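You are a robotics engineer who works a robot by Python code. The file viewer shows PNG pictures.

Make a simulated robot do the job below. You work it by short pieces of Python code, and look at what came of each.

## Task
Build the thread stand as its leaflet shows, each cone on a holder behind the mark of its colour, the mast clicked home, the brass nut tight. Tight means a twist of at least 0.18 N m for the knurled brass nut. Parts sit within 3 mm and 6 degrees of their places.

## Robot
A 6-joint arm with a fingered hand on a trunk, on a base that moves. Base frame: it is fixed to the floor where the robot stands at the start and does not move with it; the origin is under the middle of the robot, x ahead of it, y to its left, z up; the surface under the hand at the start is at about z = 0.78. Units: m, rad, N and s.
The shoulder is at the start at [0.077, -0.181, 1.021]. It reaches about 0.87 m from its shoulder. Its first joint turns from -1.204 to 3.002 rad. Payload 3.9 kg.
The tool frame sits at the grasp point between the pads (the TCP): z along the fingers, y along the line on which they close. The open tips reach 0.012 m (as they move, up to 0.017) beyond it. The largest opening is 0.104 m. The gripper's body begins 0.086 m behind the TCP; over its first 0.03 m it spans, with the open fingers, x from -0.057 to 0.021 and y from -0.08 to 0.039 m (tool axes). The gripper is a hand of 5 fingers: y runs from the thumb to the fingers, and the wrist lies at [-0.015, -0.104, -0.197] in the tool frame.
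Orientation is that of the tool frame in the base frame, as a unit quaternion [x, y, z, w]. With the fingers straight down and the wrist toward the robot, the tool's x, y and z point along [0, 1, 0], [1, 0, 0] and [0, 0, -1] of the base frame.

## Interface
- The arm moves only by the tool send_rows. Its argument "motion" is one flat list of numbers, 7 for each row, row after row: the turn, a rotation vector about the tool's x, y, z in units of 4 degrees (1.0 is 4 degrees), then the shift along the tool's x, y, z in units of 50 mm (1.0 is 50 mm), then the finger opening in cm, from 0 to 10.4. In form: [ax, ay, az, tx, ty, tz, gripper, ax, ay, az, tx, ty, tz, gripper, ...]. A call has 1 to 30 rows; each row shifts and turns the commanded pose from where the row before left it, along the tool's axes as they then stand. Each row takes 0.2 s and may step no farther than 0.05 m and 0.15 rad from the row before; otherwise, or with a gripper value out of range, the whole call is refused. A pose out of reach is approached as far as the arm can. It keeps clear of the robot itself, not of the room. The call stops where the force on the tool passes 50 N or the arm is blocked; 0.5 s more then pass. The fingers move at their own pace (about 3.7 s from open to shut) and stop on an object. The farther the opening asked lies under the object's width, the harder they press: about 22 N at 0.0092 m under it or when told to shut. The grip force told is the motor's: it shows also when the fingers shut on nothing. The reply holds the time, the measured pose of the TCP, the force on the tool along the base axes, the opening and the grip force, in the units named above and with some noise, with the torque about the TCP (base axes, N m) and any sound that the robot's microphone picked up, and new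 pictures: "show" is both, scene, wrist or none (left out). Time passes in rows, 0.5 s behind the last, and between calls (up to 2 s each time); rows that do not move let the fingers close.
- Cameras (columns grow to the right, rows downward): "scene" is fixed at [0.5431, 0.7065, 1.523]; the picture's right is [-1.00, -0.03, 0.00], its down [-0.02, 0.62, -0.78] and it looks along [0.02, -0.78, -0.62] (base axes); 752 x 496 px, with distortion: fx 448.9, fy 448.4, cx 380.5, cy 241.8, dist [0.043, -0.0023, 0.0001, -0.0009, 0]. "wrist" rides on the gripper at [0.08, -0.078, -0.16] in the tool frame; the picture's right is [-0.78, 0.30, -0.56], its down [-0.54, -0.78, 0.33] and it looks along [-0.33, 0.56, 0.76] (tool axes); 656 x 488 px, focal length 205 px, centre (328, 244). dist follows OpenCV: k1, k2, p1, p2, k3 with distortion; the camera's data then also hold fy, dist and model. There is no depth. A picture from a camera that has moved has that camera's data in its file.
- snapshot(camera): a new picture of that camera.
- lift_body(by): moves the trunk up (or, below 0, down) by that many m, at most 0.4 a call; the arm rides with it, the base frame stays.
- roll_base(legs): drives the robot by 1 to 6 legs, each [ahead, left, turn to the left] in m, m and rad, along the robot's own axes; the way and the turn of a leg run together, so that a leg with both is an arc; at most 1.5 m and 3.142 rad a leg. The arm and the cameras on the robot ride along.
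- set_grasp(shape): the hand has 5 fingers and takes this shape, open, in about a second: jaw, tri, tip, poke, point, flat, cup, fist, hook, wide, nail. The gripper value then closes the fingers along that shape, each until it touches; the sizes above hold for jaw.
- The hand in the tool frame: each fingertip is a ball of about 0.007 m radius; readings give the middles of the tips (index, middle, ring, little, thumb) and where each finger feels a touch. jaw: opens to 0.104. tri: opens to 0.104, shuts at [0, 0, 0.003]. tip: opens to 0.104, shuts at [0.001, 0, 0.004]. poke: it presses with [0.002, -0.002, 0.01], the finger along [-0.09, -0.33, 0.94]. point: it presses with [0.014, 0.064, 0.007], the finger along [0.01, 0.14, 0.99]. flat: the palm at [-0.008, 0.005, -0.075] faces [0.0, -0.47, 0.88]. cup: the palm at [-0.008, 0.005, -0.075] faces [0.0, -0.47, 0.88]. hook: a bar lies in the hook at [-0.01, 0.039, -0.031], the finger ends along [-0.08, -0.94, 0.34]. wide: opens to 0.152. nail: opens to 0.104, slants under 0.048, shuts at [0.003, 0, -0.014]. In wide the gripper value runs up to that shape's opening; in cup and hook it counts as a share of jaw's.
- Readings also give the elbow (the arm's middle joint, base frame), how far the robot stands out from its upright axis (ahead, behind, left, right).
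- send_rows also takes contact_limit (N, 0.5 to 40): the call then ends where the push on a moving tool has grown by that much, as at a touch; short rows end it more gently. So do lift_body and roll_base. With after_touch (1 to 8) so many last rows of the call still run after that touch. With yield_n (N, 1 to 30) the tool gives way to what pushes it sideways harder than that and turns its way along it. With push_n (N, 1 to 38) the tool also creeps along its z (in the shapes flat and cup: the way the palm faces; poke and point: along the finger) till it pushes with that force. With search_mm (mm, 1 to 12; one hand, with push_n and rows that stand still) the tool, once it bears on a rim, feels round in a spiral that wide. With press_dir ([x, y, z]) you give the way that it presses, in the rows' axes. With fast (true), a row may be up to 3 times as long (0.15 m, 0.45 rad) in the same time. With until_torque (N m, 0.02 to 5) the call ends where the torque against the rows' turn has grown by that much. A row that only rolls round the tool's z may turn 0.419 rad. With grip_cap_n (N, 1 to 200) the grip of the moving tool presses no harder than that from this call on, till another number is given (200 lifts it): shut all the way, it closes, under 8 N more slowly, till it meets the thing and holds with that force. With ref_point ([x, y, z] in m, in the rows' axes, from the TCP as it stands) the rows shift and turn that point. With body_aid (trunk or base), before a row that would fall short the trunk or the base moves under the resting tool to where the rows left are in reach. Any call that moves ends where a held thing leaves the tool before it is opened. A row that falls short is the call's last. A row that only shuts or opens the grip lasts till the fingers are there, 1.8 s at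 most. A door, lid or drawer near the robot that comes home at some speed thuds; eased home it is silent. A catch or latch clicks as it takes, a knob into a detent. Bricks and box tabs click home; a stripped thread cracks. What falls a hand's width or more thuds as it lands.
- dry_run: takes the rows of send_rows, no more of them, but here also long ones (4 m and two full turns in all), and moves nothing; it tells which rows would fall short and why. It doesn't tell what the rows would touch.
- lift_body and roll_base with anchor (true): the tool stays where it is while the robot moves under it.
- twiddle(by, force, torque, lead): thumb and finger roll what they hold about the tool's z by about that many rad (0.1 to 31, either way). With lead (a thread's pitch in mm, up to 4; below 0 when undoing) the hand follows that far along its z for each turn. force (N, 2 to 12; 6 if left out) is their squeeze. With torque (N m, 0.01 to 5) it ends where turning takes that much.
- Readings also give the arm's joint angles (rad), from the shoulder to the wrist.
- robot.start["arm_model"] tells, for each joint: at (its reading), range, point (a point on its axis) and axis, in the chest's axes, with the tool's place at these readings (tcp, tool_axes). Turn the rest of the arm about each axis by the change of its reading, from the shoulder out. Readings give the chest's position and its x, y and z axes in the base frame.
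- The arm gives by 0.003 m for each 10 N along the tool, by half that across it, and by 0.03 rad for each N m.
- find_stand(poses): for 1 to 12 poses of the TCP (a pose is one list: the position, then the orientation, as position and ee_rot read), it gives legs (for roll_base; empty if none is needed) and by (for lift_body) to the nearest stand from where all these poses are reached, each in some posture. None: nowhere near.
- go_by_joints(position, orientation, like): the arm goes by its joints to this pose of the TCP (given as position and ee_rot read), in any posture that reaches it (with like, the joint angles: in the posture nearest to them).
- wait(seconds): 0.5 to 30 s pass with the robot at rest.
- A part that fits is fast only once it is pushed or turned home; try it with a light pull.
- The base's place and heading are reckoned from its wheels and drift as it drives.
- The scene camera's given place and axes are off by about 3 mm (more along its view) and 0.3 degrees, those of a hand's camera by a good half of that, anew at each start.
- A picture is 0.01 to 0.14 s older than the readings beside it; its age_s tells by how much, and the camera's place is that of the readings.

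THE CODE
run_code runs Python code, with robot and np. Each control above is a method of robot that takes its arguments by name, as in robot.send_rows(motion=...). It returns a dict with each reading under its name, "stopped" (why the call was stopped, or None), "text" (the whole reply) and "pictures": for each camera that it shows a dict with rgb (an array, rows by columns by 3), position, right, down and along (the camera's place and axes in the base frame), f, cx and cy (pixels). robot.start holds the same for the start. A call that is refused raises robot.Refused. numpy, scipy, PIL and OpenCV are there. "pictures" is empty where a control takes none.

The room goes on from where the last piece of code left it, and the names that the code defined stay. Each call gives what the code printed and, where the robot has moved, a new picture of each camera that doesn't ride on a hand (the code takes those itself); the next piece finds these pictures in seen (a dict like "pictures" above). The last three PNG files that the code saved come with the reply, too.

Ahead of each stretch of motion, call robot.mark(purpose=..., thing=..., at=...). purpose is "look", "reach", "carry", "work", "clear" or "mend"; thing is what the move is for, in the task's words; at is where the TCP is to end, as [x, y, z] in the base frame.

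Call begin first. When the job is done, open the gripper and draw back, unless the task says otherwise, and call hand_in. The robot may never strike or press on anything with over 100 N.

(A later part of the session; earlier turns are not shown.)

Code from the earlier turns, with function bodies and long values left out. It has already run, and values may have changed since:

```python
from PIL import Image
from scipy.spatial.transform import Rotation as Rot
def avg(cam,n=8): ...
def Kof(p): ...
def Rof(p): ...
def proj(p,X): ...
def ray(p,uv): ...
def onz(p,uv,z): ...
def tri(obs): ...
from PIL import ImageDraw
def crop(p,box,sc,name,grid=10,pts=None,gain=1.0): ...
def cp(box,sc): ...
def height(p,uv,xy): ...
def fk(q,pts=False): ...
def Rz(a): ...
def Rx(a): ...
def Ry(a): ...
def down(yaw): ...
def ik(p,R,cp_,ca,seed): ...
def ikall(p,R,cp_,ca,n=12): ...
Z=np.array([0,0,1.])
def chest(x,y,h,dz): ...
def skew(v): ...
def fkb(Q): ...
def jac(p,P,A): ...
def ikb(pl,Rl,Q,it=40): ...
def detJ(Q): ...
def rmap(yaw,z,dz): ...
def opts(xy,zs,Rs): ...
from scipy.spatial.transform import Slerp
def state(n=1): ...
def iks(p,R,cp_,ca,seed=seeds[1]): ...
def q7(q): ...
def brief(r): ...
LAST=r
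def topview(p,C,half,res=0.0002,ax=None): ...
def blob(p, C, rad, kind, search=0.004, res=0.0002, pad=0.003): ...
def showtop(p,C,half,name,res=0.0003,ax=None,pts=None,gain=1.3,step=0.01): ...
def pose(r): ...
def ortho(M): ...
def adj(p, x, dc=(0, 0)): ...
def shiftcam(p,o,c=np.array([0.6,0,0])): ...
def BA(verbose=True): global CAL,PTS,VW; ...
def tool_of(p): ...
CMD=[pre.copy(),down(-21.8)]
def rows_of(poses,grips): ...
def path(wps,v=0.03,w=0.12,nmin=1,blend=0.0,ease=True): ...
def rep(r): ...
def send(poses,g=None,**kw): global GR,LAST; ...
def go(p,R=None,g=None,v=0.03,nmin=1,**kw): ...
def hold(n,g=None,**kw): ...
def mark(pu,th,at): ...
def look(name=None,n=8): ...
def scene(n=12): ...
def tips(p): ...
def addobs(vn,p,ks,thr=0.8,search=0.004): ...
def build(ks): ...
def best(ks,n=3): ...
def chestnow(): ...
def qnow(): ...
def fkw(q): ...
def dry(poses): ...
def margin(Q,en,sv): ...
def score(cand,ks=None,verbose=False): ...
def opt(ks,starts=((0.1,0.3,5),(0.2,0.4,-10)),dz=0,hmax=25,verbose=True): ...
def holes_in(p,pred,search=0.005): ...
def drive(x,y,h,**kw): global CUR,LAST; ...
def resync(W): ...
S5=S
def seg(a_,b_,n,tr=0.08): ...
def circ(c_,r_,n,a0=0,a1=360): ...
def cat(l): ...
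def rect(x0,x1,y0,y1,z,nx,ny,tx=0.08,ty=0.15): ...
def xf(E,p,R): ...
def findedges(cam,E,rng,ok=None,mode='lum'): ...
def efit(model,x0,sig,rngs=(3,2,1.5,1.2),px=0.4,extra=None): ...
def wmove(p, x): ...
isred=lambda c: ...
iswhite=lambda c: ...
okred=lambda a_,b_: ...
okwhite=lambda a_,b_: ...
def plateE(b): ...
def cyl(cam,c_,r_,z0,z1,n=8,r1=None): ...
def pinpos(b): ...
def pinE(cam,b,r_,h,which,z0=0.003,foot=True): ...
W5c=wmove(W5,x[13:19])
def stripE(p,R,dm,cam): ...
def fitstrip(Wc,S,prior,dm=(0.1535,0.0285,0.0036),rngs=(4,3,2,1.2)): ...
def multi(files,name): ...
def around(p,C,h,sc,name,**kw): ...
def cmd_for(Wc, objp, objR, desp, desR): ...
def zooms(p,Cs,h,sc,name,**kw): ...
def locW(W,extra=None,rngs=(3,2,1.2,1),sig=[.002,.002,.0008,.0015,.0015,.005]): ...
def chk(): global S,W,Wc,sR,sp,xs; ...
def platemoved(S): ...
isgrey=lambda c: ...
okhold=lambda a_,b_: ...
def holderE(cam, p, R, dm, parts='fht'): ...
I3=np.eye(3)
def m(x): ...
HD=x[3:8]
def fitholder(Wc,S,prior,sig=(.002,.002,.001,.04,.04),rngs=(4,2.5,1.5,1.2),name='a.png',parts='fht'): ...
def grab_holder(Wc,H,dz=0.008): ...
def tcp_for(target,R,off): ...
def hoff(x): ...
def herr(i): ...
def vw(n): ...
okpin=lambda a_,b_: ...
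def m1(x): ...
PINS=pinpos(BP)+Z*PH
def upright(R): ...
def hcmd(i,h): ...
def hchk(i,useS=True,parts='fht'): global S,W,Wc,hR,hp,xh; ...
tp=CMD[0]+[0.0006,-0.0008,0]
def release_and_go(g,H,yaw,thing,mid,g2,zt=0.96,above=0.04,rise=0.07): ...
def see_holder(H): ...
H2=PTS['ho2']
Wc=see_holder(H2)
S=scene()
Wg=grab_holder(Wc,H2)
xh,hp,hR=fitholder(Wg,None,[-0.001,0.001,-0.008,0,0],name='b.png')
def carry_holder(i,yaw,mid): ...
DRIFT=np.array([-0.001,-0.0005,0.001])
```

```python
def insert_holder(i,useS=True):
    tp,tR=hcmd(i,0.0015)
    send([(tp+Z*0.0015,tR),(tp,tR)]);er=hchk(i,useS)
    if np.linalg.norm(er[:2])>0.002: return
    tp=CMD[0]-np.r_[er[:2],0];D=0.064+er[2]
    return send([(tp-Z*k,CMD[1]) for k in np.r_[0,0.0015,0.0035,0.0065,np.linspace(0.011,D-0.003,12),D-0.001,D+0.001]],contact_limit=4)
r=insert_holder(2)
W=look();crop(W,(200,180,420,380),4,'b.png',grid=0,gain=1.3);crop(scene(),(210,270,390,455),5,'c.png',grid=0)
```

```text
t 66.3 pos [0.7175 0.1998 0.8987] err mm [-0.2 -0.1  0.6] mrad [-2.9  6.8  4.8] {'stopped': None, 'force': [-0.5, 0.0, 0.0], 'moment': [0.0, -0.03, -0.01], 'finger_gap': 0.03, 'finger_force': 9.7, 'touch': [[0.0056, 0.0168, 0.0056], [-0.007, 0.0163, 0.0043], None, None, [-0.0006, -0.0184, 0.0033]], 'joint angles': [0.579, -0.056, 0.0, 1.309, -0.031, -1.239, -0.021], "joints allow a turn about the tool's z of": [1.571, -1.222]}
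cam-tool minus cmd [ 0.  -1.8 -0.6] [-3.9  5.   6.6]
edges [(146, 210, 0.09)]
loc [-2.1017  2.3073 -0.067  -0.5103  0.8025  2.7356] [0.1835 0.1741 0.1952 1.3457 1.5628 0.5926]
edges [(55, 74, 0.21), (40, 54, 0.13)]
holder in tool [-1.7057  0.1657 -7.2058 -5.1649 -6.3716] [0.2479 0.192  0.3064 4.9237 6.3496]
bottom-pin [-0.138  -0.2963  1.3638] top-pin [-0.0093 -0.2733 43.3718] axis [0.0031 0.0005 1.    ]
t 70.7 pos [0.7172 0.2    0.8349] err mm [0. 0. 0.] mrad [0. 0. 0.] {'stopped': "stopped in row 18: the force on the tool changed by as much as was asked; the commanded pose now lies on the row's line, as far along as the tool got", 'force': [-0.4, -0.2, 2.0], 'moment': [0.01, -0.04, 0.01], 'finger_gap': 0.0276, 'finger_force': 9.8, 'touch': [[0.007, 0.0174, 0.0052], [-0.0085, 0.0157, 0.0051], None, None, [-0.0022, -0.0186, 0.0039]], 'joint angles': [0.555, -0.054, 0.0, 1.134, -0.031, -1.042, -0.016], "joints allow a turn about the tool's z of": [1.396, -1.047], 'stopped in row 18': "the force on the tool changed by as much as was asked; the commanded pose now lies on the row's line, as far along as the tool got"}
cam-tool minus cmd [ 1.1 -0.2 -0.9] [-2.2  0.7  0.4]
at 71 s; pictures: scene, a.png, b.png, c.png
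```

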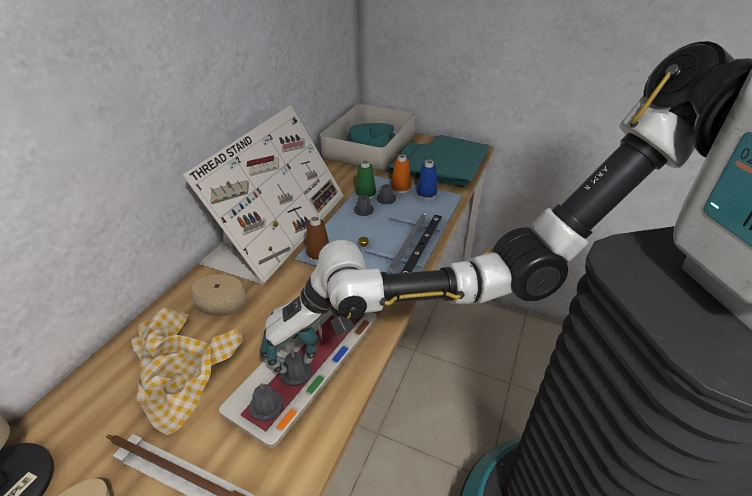

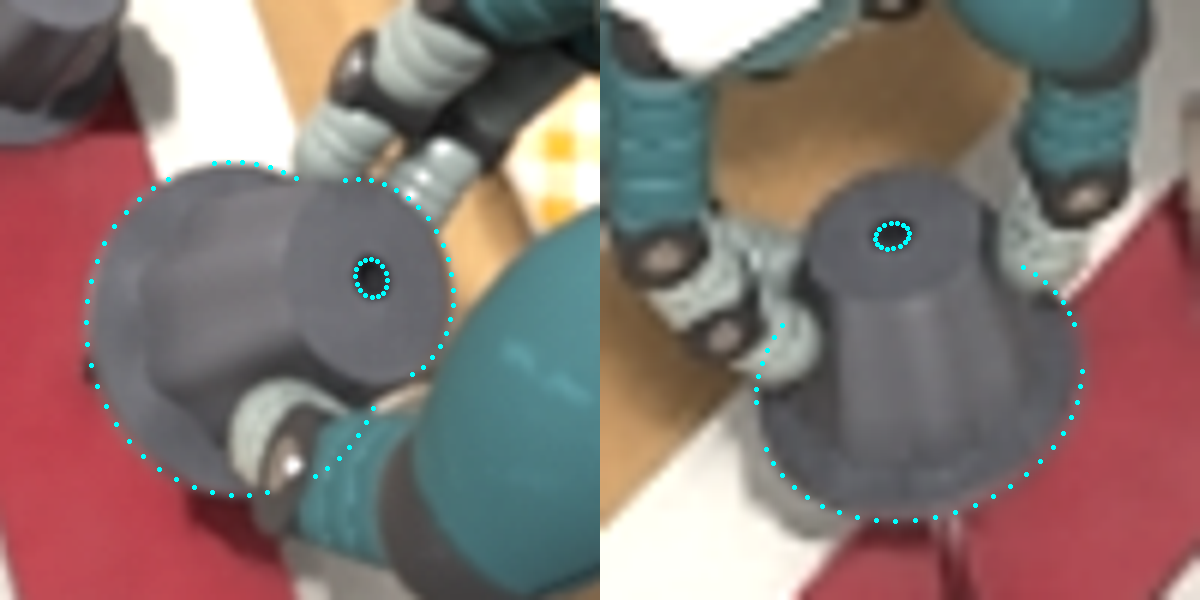

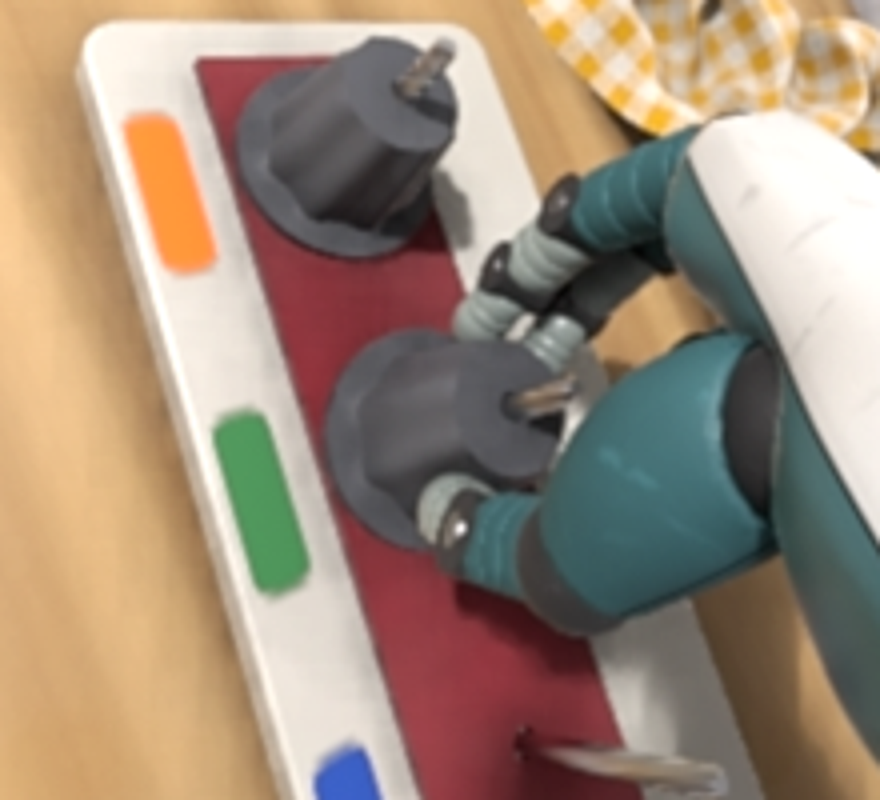

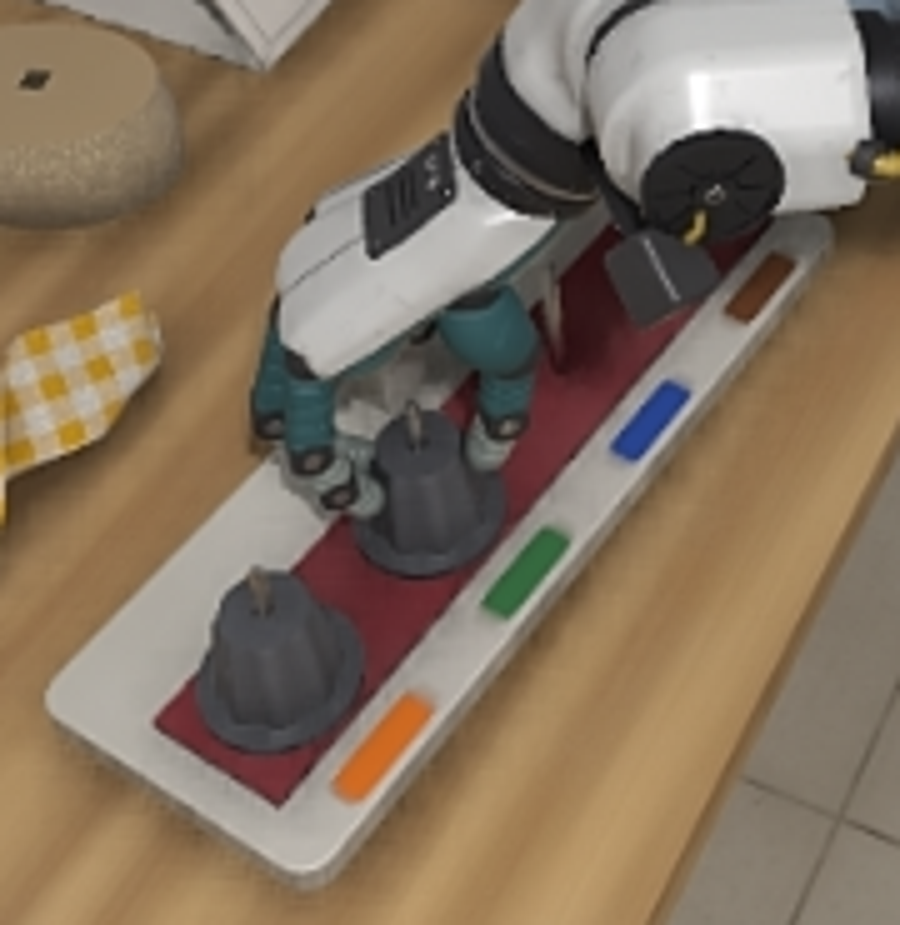

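```python
def handmodel(gap):
    h=gap/2+0.0075;k=(h-0.0215);C=[]
    def cap(a_,b_,r0,r1,n=6): C.extend(np.c_[np.linspace(a_,b_,n),np.linspace(r0,r1,n)])
    for x_,xm in((0.0085,0.012),(-0.0085,-0.008)):
        P=[(x_,h,0.004),(x_,h+0.011-0.25*k,-0.008),((x_+xm)/2,0.044+0.45*k,-0.033),(xm,0.029,-0.078)]
        cap(P[0],P[1],.0075,.008);cap(P[1],P[2],.008,.009);cap(P[2],P[3],.009,.012)
    cap((-.027,.029,-.078),(-.026,.028,-.034),.012,.009);cap((-.026,.028,-.034),(-.025,.002,-.038),.009,.008);cap((-.025,.002,-.038),(-.025,-.007,-.055),.008,.0075)
    cap((-.046,.022,-.085),(-.042,.022,-.045),.012,.009);cap((-.042,.022,-.045),(-.038,.0,-.046),.009,.008);cap((-.038,0,-.046),(-.036,-.008,-.06),.008,.0075)
    cap((0,-h-.001,.003),(0,-h-.007,-.012),.0085,.009);cap((0,-h-.007,-.012),(0,-.034-.6*k,-.045),.009,.012);cap((0,-.034-.6*k,-.045),(0,-.03,-.095),.012,.02)
    for x_ in(0.005,-.018,-.04): cap((x_,.018,-.095),(x_,-.04,-.125),.018,.02)
    cap((-.015,-.055,-.145),(-.015,-.104,-.197),.042,.05);cap((.08,-.078,-.165),(.085,-.09,-.18),.025,.025,2)
    return np.array(C)
def conedist(P,top):
    # distance of points to a standing cone with its tube top at 'top'
    rr=np.hypot(*(P[:,:2]-top[:2]).T);z=P[:,2]-top[2]
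    d1=np.hypot(np.maximum(rr-0.0128,0),np.maximum(z,0))
    rc=0.0215+np.clip(-z-0.011,0,0.1)*0.105;d2=np.where(z<-0.011,rr-rc,np.hypot(np.maximum(rr-rc,0),z+0.011))
    return np.minimum(d1,d2)
def clear(p,R,gap,cones):
    C=handmodel(gap);P=p+C[:,:3]@R.T;return [float((conedist(P,c_)-C[:,3]).min()) for c_ in cones]
def overlay(S,t_,R_,gap,name):
    C=handmodel(gap);P=t_+C[:,:3]@R_.T;u,v=np.round(proj(S,t_+R_@[0,0,-0.06])[0]).astype(int);h=50;sc=7
    crop(S,(u-h,v-h,u+h,v+h),sc,name,grid=0,gain=1.3);I=Image.open(name);D=ImageDraw.Draw(I)
    for p_,c_ in zip(P[::2],C[::2]):
        x_,y_=(proj(S,p_)[0]-[u-h,v-h]+.5)*sc;r_=c_[3]*S['f']/np.dot(p_-S['position'],S['along'])*sc;D.ellipse([x_-r_,y_-r_,x_+r_,y_+r_],outline=(255,255,0))
    I.save(name)
Wc=locW(W);overlay(scene(),*Wc['tool'],0.028,'/tmp/t0.bmp');overlay(S5,*W5c['tool'],0.052,'/tmp/t1.bmp');multi(['/tmp/t0.bmp','/tmp/t1.bmp'],'a.png')
cones=[PTS[k] for k in('green','orange','blue')]
def marg(p,R,stand=None):
    cp_,ca=chestnow() if stand is None else chest(*stand)
    q,en,sv=iks(p,R,cp_,ca,[0.5,0.2,1.5,0.1,-1.2,0.2]);return round(float(margin(q[None],np.array([en]),np.array([sv]))[0]),2)
for y_ in range(-130,100,10):
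    print(y_,*[(np.round(np.array(clear(PTS[k]-Z*0.006,down(y_),0.042,cones))*1000),marg(PTS[k]-Z*0.006,down(y_))) for k in('ho3','ho4')])
```

```text
edges [(59, 210, 0.1)]
loc [ 0.7918  0.3325 -0.1909  0.1311 -0.385   5.2041] [0.1101 0.1427 0.1927 1.3753 1.3999 0.9907]
-130 (array([ 14.,  84., 129.]), -0.68) (array([27., -4., 53.]), -0.67)
-120 (array([  8.,  83., 133.]), -0.61) (array([32., -5., 49.]), -0.61)
-110 (array([  5.,  85., 131.]), -0.58) (array([29., -4., 46.]), -0.54)
-100 (array([  4.,  88., 128.]), -0.55) (array([23., -0., 46.]), -0.43)
-90 (array([  6.,  88., 126.]), -0.37) (array([18.,  5., 48.]), -0.37)
-80 (array([  4.,  84., 127.]), -0.85) (array([13.,  1., 52.]), 0.1)
-70 (array([  6.,  83., 130.]), 0.12) (array([ 7., -3., 57.]), 0.18)
-60 (array([ 11.,  83., 135.]), 0.2) (array([-1., -4., 60.]), 0.21)
-50 (array([ 13.,  86., 134.]), 0.22) (array([-9., -1., 61.]), 0.2)
-40 (array([  8.,  90., 130.]), 0.21) (array([-14.,   5.,  58.]), 0.17)
-30 (array([  5.,  93., 126.]), 0.17) (array([-15.,   8.,  57.]), 0.12)
-20 (array([  6.,  92., 121.]), 0.09) (array([-13.,  10.,  53.]), -0.39)
-10 (array([ 10.,  89., 115.]), -0.38) (array([-15.,  12.,  50.]), -0.46)
0 (array([ 16.,  87., 108.]), -0.56) (array([-12.,  16.,  50.]), -0.65)
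10 (array([ 18.,  82., 104.]), -0.64) (array([-6., 20., 51.]), -0.72)
20 (array([ 20.,  78., 103.]), -0.73) (array([-5., 14., 54.]), -0.79)
30 (array([ 23.,  75., 106.]), -0.8) (array([-10.,   9.,  56.]), -0.83)
40 (array([ 27.,  74., 112.]), -0.85) (array([-14.,   5.,  59.]), -0.89)
50 (array([ 26.,  76., 111.]), -0.9) (array([-12.,   3.,  64.]), -0.93)
60 (array([ 20.,  81., 103.]), -0.93) (array([-7.,  3., 66.]), -0.97)
70 (array([ 16.,  87., 100.]), -0.96) (array([-3.,  6., 67.]), -0.99)
80 (array([ 13.,  79., 101.]), -0.97) (array([-1., 10., 72.]), -1.01)
90 (array([ 12.,  75., 107.]), -1.0) (array([ 2., 15., 80.]), -1.02)
at 71 s; pictures: a.png
```

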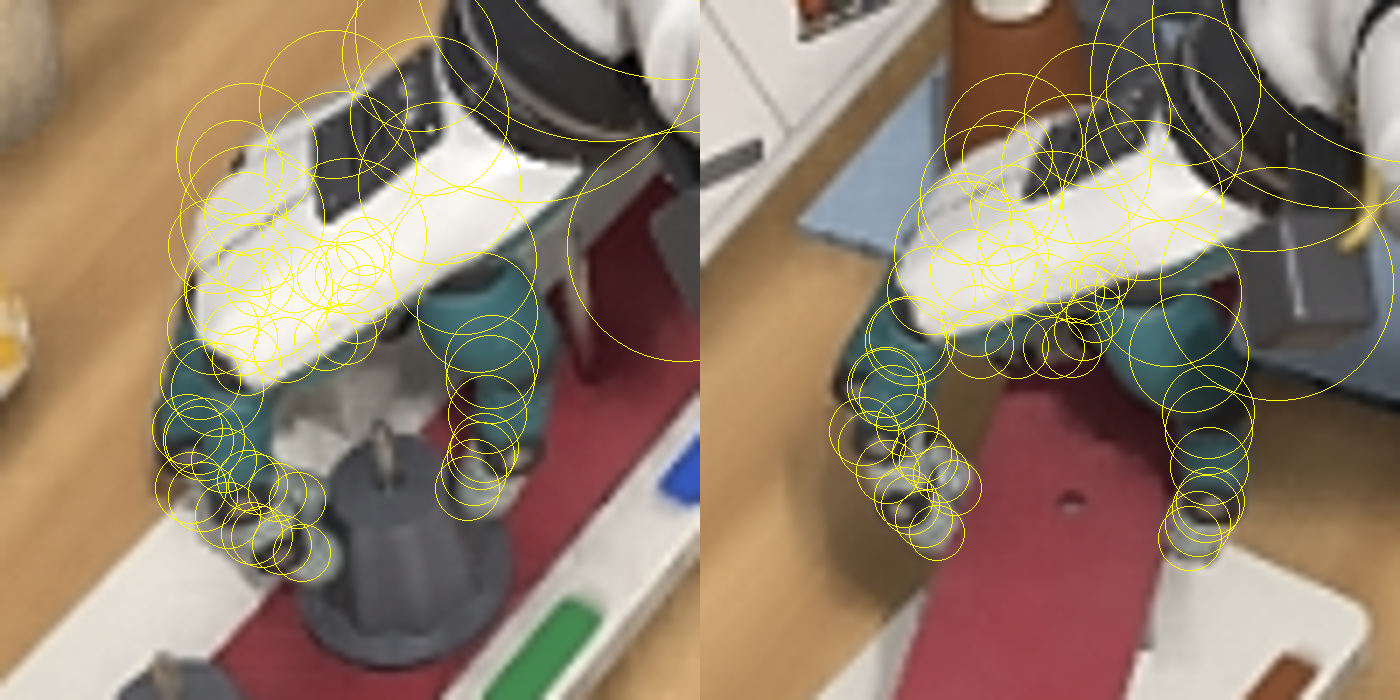

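```python
H3=PTS['ho3']
r=release_and_go(4.4,H3,-52,('cone holder','cone holder'),[((0.695,0.15),0.1),((0.62,-0.2),0.75)],4.4)
Wc=see_holder(H3);S=scene();crop(S,(320,130,460,250),7,'c.png',grid=0,pts=cones+[PTS['ho4']],gain=1.4)
```

```text
t 72.2 pos [0.7176 0.1998 0.8341] err mm [ 0.4 -0.2 -0.8] mrad [-0.4  2.8  0. ] {'stopped': None, 'force': [0.4, -0.2, 0.2], 'mean force': [0.1, -0.36, 0.73], 'moment': [-0.04, -0.04, 0.05], 'finger_gap': 0.0427, 'finger_force': 0.2, 'joint angles': [0.555, -0.054, 0.0, 1.134, -0.031, -1.042, -0.016], "joints allow a turn about the tool's z of": [1.396, -1.047]}
27 ok
t 78.3 pos [ 0.6202 -0.3657  0.8642] err mm [ 1.   0.2 -3.2] mrad [3.8 1.3 7.5] {'stopped': None, 'force': [0.3, 0.8, 0.4], 'moment': [-0.04, 0.03, 0.01], 'finger_gap': 0.0427, 'finger_force': 0.0, 'joint angles': [0.298, 0.859, 0.0, 0.939, 0.349, -0.951, 0.848], "joints allow a turn about the tool's z of": [0.698, -0.698]}
cam-tool minus cmd [ 1.3  0.4 -5.4] [ 5.  -0.9  4.8]
edges [(68, 74, 0.11)]
loc [2.5102 0.2357 0.9429] [0.0928 0.2403 0.4788]
at 78 s; pictures: scene, b.png, c.png
```

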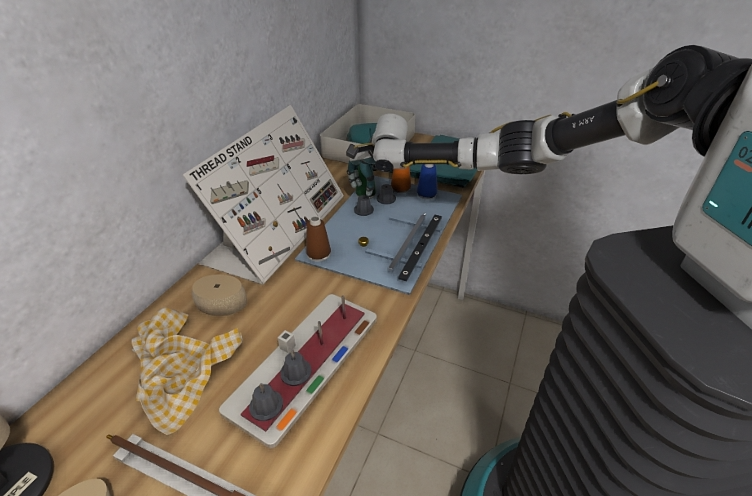

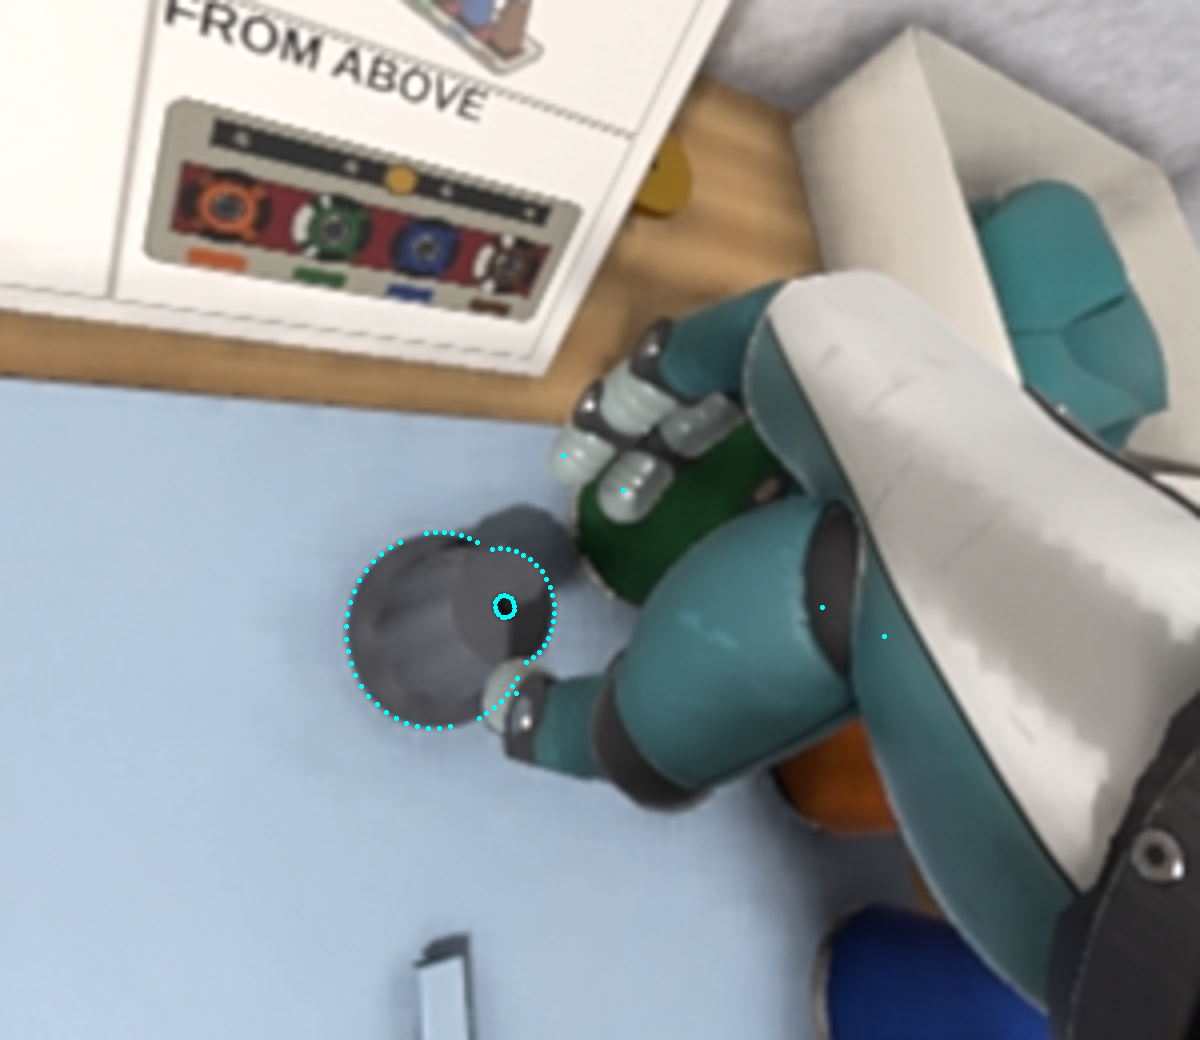

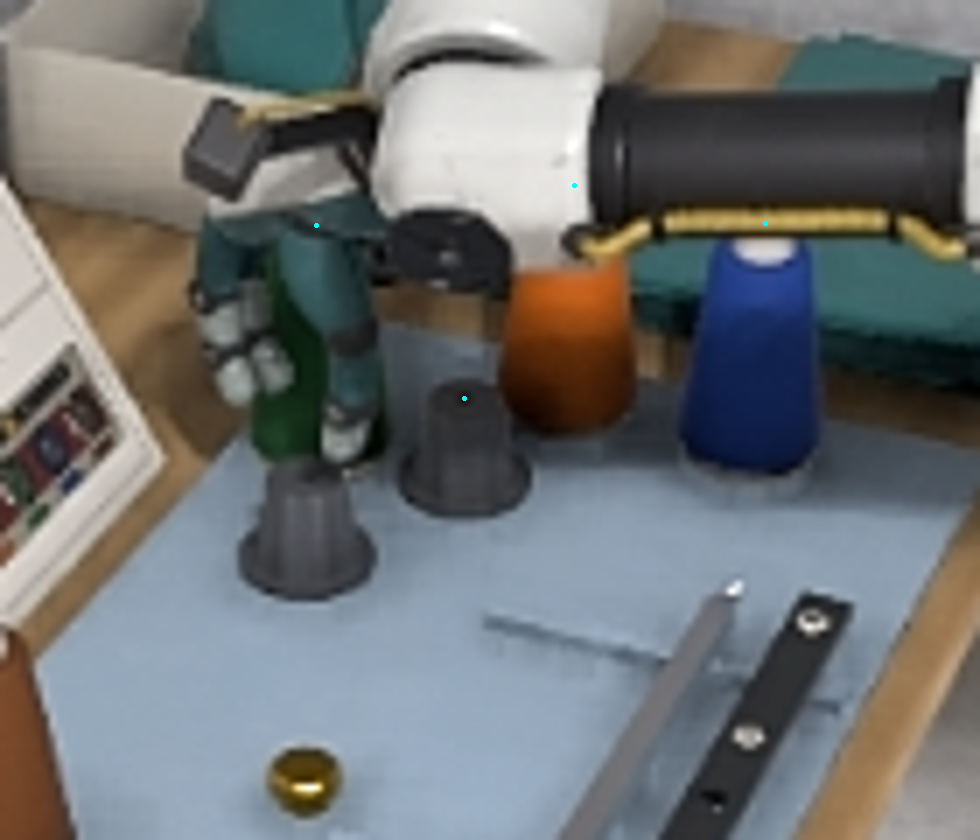

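```python
Wg=grab_holder(Wc,H3,0.007)
xh,hp,hR=fitholder(Wg,None,[-0.001,0.001,-0.007,0,0],name='b.png')
DRIFT=np.array([-0.0015,0,0])
if 0.026<LAST['finger_gap']<0.036: er=carry_holder(1,0,[((0.605,-0.27),0.15),((0.63,-0.02),0.65)])
```

```text
t 79.4 pos [ 0.6149 -0.3672  0.8217] err mm [ 0.2 -1.  -3.1] mrad [3.8 1.3 7.5] {'stopped': None, 'force': [-0.4, 0.1, 0.4], 'moment': [-0.02, 0.01, -0.01], 'finger_gap': 0.0427, 'finger_force': 0.0, 'joint angles': [0.358, 0.791, 0.0, 0.768, 0.293, -0.822, 0.81], "joints allow a turn about the tool's z of": [0.524, -0.524]}
t 80.9 pos [ 0.6149 -0.3672  0.8219] err mm [ 0.2 -1.  -2.9] mrad [6.3 0.1 4.9] {'stopped': None, 'force': [-0.9, 0.2, 0.0], 'mean force': [-0.13, 0.07, 0.18], 'moment': [-0.01, -0.01, 0.02], 'finger_gap': 0.0285, 'finger_force': 6.3, 'touch': [[0.008, 0.0165, 0.0044], [-0.0061, 0.0152, 0.0048], None, None, [0.0012, -0.0184, 0.004]], 'joint angles': [0.358, 0.791, 0.0, 0.77, 0.291, -0.822, 0.812], "joints allow a turn about the tool's z of": [0.524, -0.524]}
[[0.009, 0.0222, 0.0033], [-0.009, 0.0189, 0.0032], [-0.0256, -0.0072, -0.0624], [-0.0358, -0.0068, -0.0679], [-0.0002, -0.0229, 0.0029]]
cam-tool minus cmd [ 1.8 -1.5 -3.3] [ 3.1 -1.7  5. ]
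edges [(61, 74, 0.11)]
holder in tool [ 1.165   0.1178 -6.2916  2.1957 -4.4529] [0.2933 0.2743 0.4682 5.4345 6.2245]
23 ok
t 86.1 pos [0.6785 0.1285 0.9025] err mm [ 0.1  0.  -1.4] mrad [-1.4 -1.4 -4.2] {'stopped': None, 'force': [0.8, -0.5, 0.5], 'moment': [0.04, -0.03, 0.01], 'finger_gap': 0.0296, 'finger_force': 6.4, 'touch': [[0.0087, 0.0173, 0.0053], [-0.0061, 0.0149, 0.0039], None, None, [0.0014, -0.0184, 0.0034]], 'joint angles': [0.415, 0.016, 0.0, 1.553, -0.129, -1.326, 0.222], "joints allow a turn about the tool's z of": [1.92, -1.92]}
cam-tool minus cmd [ 2.2  0.9 -1.7] [ 0.7 -2.5 -3.3]
edges [(195, 210, 0.1)]
loc [-1.9556  0.3546  0.1456 -0.482   0.3372  4.4151] [0.1657 0.1775 0.1619 1.3119 1.4873 0.5714]
edges [(58, 74, 0.18), (49, 54, 0.19)]
holder in tool [  0.8758   0.0891  -6.0228   2.5356 -10.6588] [0.2578 0.2162 0.3446 5.3932 5.589 ]
bottom-pin [1.7451 0.6776 5.1703] top-pin [ 1.7588  1.1151 47.1762] axis [0.0003 0.0104 0.9999]
at 86 s; pictures: scene, b.png, a.png
```

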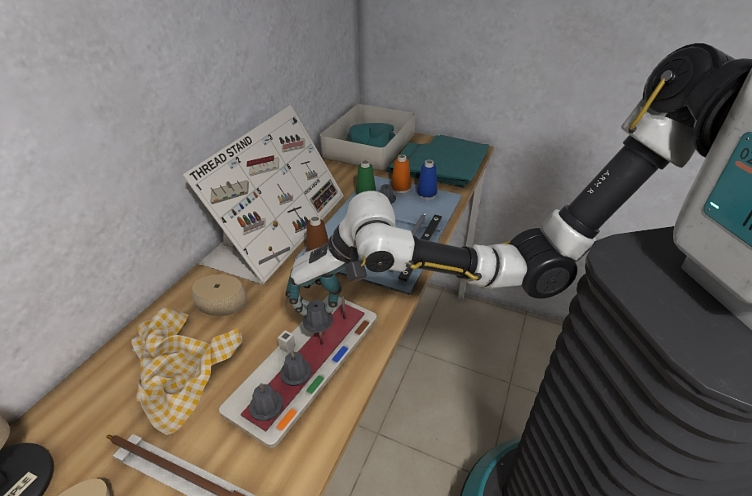

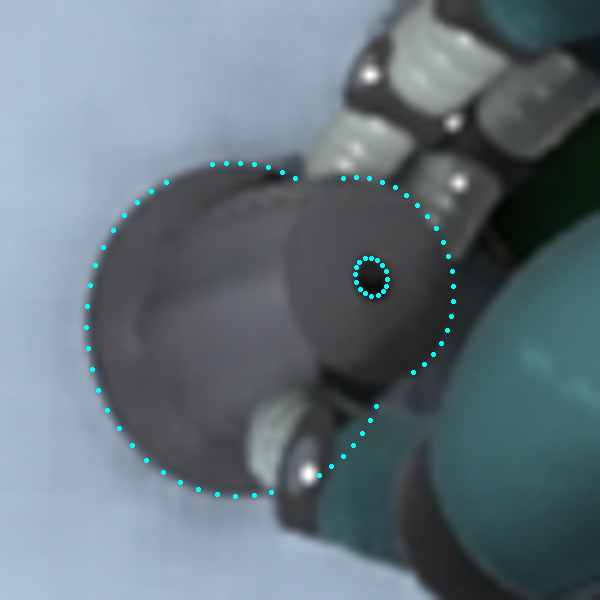

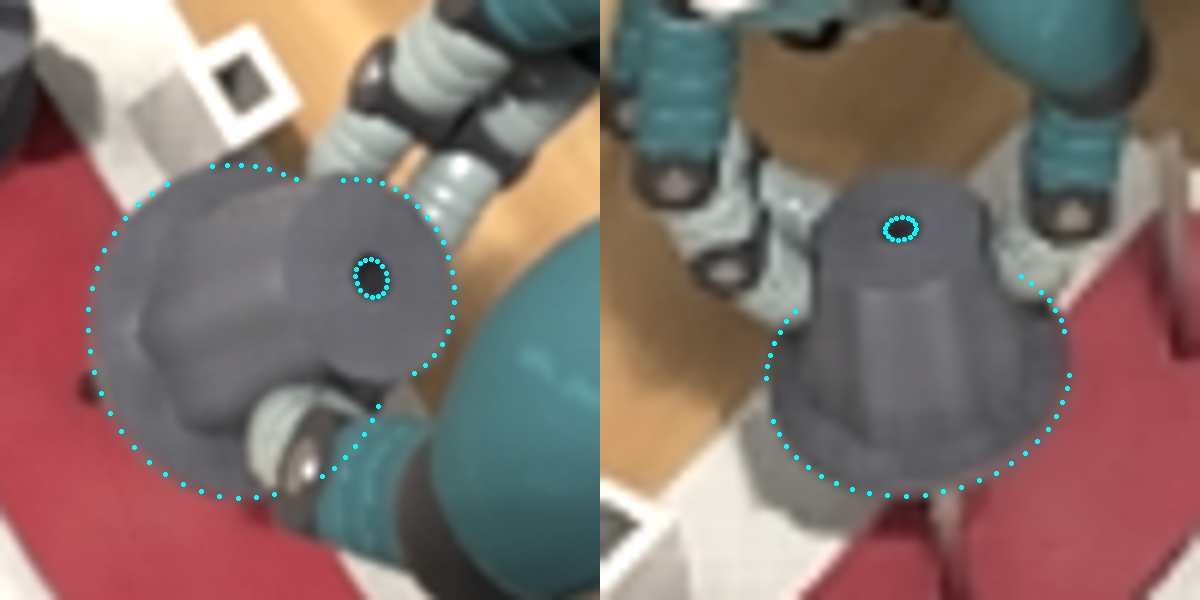

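```python
r=insert_holder(1)
W=look();crop(W,(200,180,420,380),4,'b.png',grid=0,gain=1.3);crop(scene(),(210,270,390,455),5,'c.png',grid=0)
H4=PTS['ho4'];out=[]
for y_ in range(-100,-20,5):
    for tx in (0,-6,-10,-14):
        for ty in (-8,-4,0,4,8):
            R=down(y_)@Rx(tx)@Ry(ty);c_=min(min(clear(H4+Z*h,R,0.042,cones)) for h in(-0.006,0.01,0.03,0.05))
            if c_>0.003: out.append((round(c_*1000,1),y_,tx,ty,marg(H4-Z*0.006,R),marg(H4+Z*0.1,R)))
for o in sorted(out,reverse=True):
    if min(o[4:])>0.08: print(o)
```

```text
t 86.8 pos [0.6778 0.1273 0.8985] err mm [ 1.2 -0.1 -1.8] mrad [-0.5 -1.1 -2.8] {'stopped': None, 'force': [0.6, 0.5, 0.4], 'moment': [-0.01, -0.01, -0.01], 'finger_gap': 0.0296, 'finger_force': 7.3, 'touch': [[0.0081, 0.0176, 0.0049], [-0.0058, 0.0145, 0.004], None, None, [0.0017, -0.0179, 0.0031]], 'joint angles': [0.405, 0.021, 0.0, 1.557, -0.117, -1.319, 0.227], "joints allow a turn about the tool's z of": [1.92, -1.92]}
cam-tool minus cmd [ 2.4  1.3 -2.3] [-0.4 -1.9 -4.2]
edges [(192, 210, 0.1)]
loc [-2.7819  0.3356  0.0631 -0.3875  0.4854  5.3388] [0.16   0.1706 0.1614 1.3043 1.4883 0.5753]
edges [(59, 74, 0.18), (49, 54, 0.11)]
holder in tool [ 0.8489  0.0813 -6.0336  1.3803 -9.2571] [0.2574 0.2162 0.3381 5.3149 5.7549]
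bottom-pin [-0.5721  0.4457  0.8451] top-pin [-0.5889  0.4288 42.8533] axis [-0.0004 -0.0004  1.    ]
t 90.9 pos [0.6779 0.1277 0.8344] err mm [ 0.7  0.7 -0. ] mrad [-1.9 -2.5 -5.6] {'stopped': None, 'force': [-0.2, -0.6, 3.5], 'moment': [-0.01, 0.02, 0.01], 'finger_gap': 0.0276, 'finger_force': 10.3, 'touch': [[0.0076, 0.0175, 0.0053], [-0.0058, 0.0149, 0.0048], None, None, [0.0014, -0.0185, 0.0045]], 'joint angles': [0.363, 0.019, 0.0, 1.398, -0.129, -1.119, 0.253], "joints allow a turn about the tool's z of": [1.745, -1.571]}
cam-tool minus cmd [0.5 1.6 0.3] [-0.3 -3.5 -3.9]
(13.5, -85, -14, -4, 0.11, 0.31)
(12.7, -85, -14, 0, 0.2, 0.31)
(11.9, -80, -14, 0, 0.26, 0.31)
(11.5, -80, -14, -4, 0.2, 0.31)
(11.0, -90, -14, 0, 0.12, 0.31)
(10.9, -85, -14, 4, 0.27, 0.31)
(10.7, -80, -10, -4, 0.17, 0.29)
(10.3, -85, -10, 0, 0.18, 0.29)
(9.8, -80, -14, 4, 0.31, 0.29)
(9.5, -75, -14, 0, 0.3, 0.29)
(9.4, -90, -10, 0, 0.09, 0.29)
(9.3, -80, -10, 0, 0.24, 0.29)
(9.3, -85, -14, 8, 0.31, 0.3)
(9.2, -90, -14, 4, 0.21, 0.31)
(8.9, -75, -14, -4, 0.26, 0.31)
(8.6, -85, -10, 4, 0.25, 0.29)
(8.3, -75, -10, -4, 0.23, 0.29)
(7.9, -80, -14, 8, 0.35, 0.27)
(7.9, -80, -14, -8, 0.1, 0.31)
(7.9, -85, -6, 0, 0.14, 0.27)
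(7.8, -80, -6, -4, 0.11, 0.27)
(7.6, -80, -10, 4, 0.29, 0.27)
(7.4, -75, -14, 4, 0.34, 0.27)
(7.4, -90, -10, 4, 0.2, 0.29)
(7.3, -95, -14, 4, 0.13, 0.31)
(7.2, -90, -14, 8, 0.27, 0.31)
(6.9, -85, -10, 8, 0.3, 0.27)
(6.8, -70, -14, 0, 0.34, 0.27)
(6.4, -75, -10, 0, 0.28, 0.27)
(6.3, -85, -6, 4, 0.22, 0.27)
(6.1, -80, -6, 0, 0.2, 0.27)
(6.0, -75, -14, -8, 0.19, 0.31)
(5.9, -70, -14, -4, 0.3, 0.29)
(5.8, -80, -10, 8, 0.33, 0.25)
(5.7, -90, -6, 4, 0.17, 0.27)
(5.6, -75, -6, -4, 0.18, 0.27)
(5.5, -95, -14, 8, 0.22, 0.32)
(5.4, -75, -14, 8, 0.37, 0.23)
(5.3, -70, -10, -4, 0.27, 0.28)
(5.3, -90, -10, 8, 0.26, 0.29)
(5.0, -95, -10, 4, 0.11, 0.29)
(4.8, -75, -10, -8, 0.16, 0.29)
(4.7, -85, -6, 8, 0.27, 0.25)
(4.5, -80, -6, 4, 0.26, 0.25)
(4.4, -65, -14, 0, 0.36, 0.23)
(4.3, -75, -10, 4, 0.32, 0.25)
(4.2, -70, -14, 4, 0.36, 0.23)
(4.2, -100, -14, 8, 0.13, 0.31)
(3.9, -70, -10, 0, 0.31, 0.25)
(3.8, -70, -6, -4, 0.23, 0.26)
(3.6, -70, -14, -8, 0.26, 0.31)
(3.6, -90, -6, 8, 0.24, 0.27)
(3.5, -75, -6, -8, 0.09, 0.27)
(3.3, -75, -6, 0, 0.24, 0.26)
(3.2, -80, -6, 8, 0.29, 0.23)
(3.2, -95, -10, 8, 0.21, 0.3)
at 91 s; pictures: scene, a.png, b.png, c.png
```

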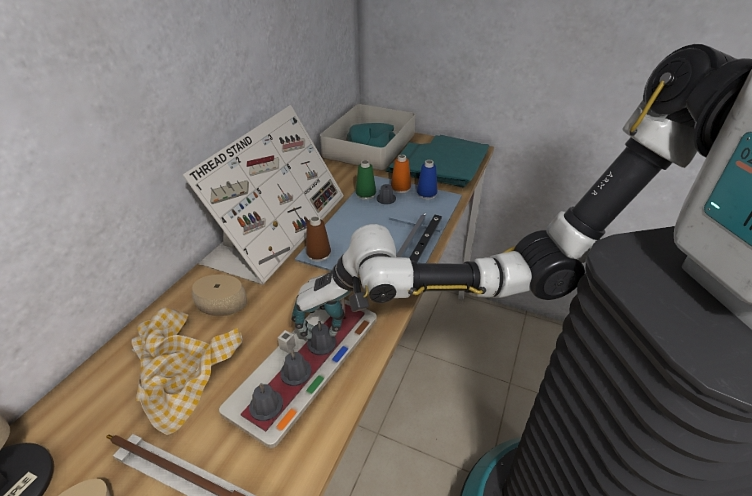

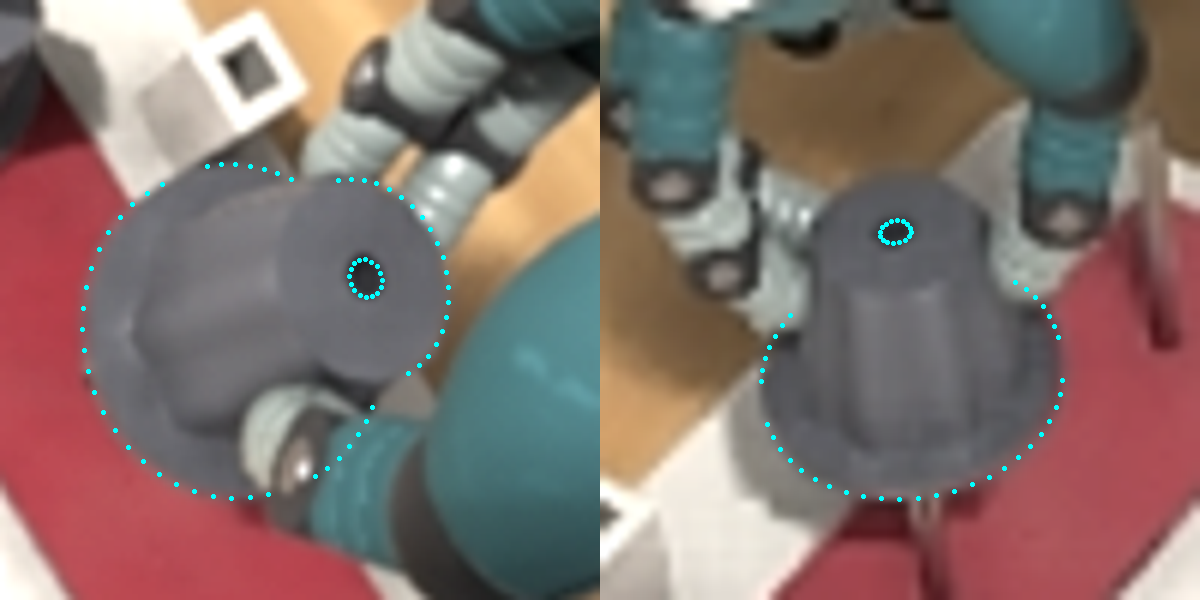

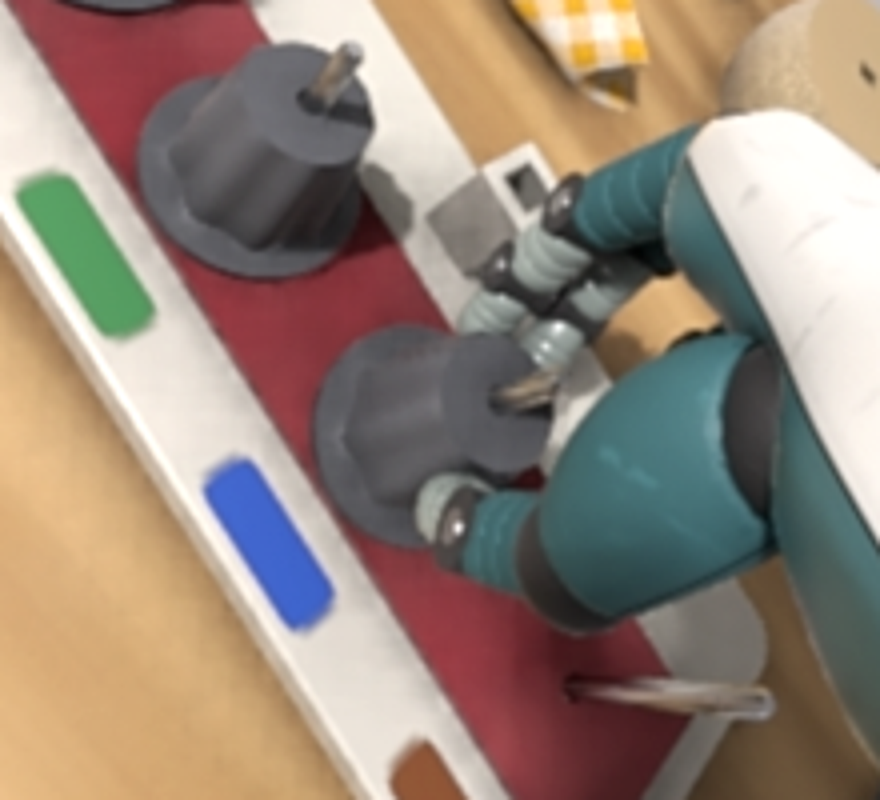

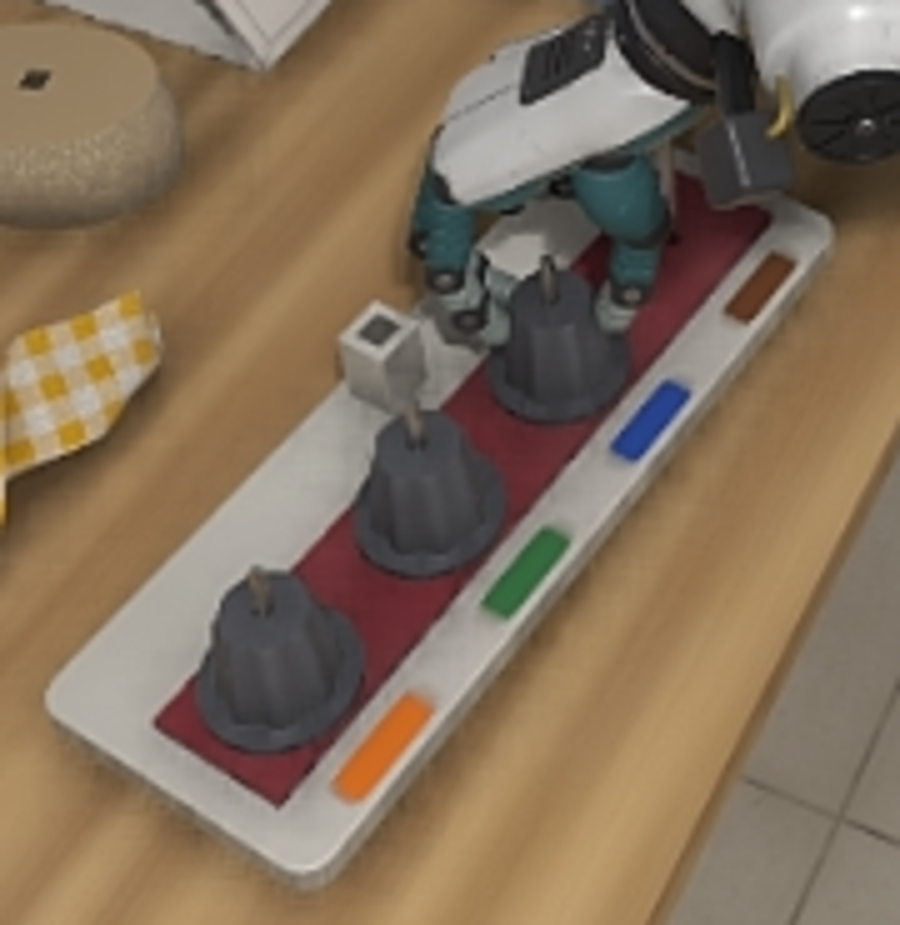

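```python
R2=down(-83)@Rx(-12);back=-down(-83)[:,1]
c0=CMD[0].copy();mark('clear','cone holder',c0+Z*0.07);hold(1,g=4.4)
sl=Slerp([0,1],Rot.from_matrix([CMD[1],R2]));off=np.array([-0.003,0,0.002])
ps=path([(c0+Z*0.07,CMD[1]),([0.655,0.07,0.945],sl(.1).as_matrix()),([0.57,-0.25,0.945],sl(.75).as_matrix()),(H4+off+back*0.06+Z*0.075,R2),(H4+off+back*0.012+Z*0.036,R2)],v=0.033,blend=0.025)
d_=dry(ps[::2]+ps[-1:]);print(len(ps),d_)
if d_=='ok':
    mark('reach','cone holder',H4);r=send(ps)
    Wc=see_holder(H4);S=scene();crop(S,(320,130,460,250),7,'c.png',grid=0,pts=cones+[PTS['ho4']],gain=1.4)
    print(Wc['tool'][0]-H4)
```

```text
t 92.3 pos [0.6773 0.128  0.8336] err mm [ 0.1  1.  -0.8] mrad [-1.9  0.4 -4.2] {'stopped': None, 'force': [1.0, 0.3, 0.0], 'mean force': [0.1, -0.44, 1.17], 'moment': [0.01, 0.03, -0.01], 'finger_gap': 0.0448, 'finger_force': 0.1, 'joint angles': [0.363, 0.019, 0.0, 1.395, -0.129, -1.117, 0.253], "joints allow a turn about the tool's z of": [1.745, -1.571]}
26 ok
t 98.1 pos [ 0.5515 -0.4159  0.8635] err mm [ 0.7  0.  -1.9] mrad [ 2.8 -0.6  4.6] {'stopped': None, 'force': [0.2, -0.3, -0.3], 'moment': [-0.02, 0.0, -0.01], 'finger_gap': 0.0444, 'finger_force': 0.1, 'joint angles': [0.138, 0.848, 0.0, 0.991, -0.019, -1.152, 1.552], "joints allow a turn about the tool's z of": [0.524, -1.047]}
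cam-tool minus cmd [ 1.1 -0.9 -4.1] [ 0.2 -1.2  7.5]
edges [(41, 74, 0.1)]
loc [ 3.429   0.7093 -0.2192] [0.1699 0.327  0.5917]
[0.0001 0.0117 0.0337]
at 98 s; pictures: scene, b.png, c.png
```

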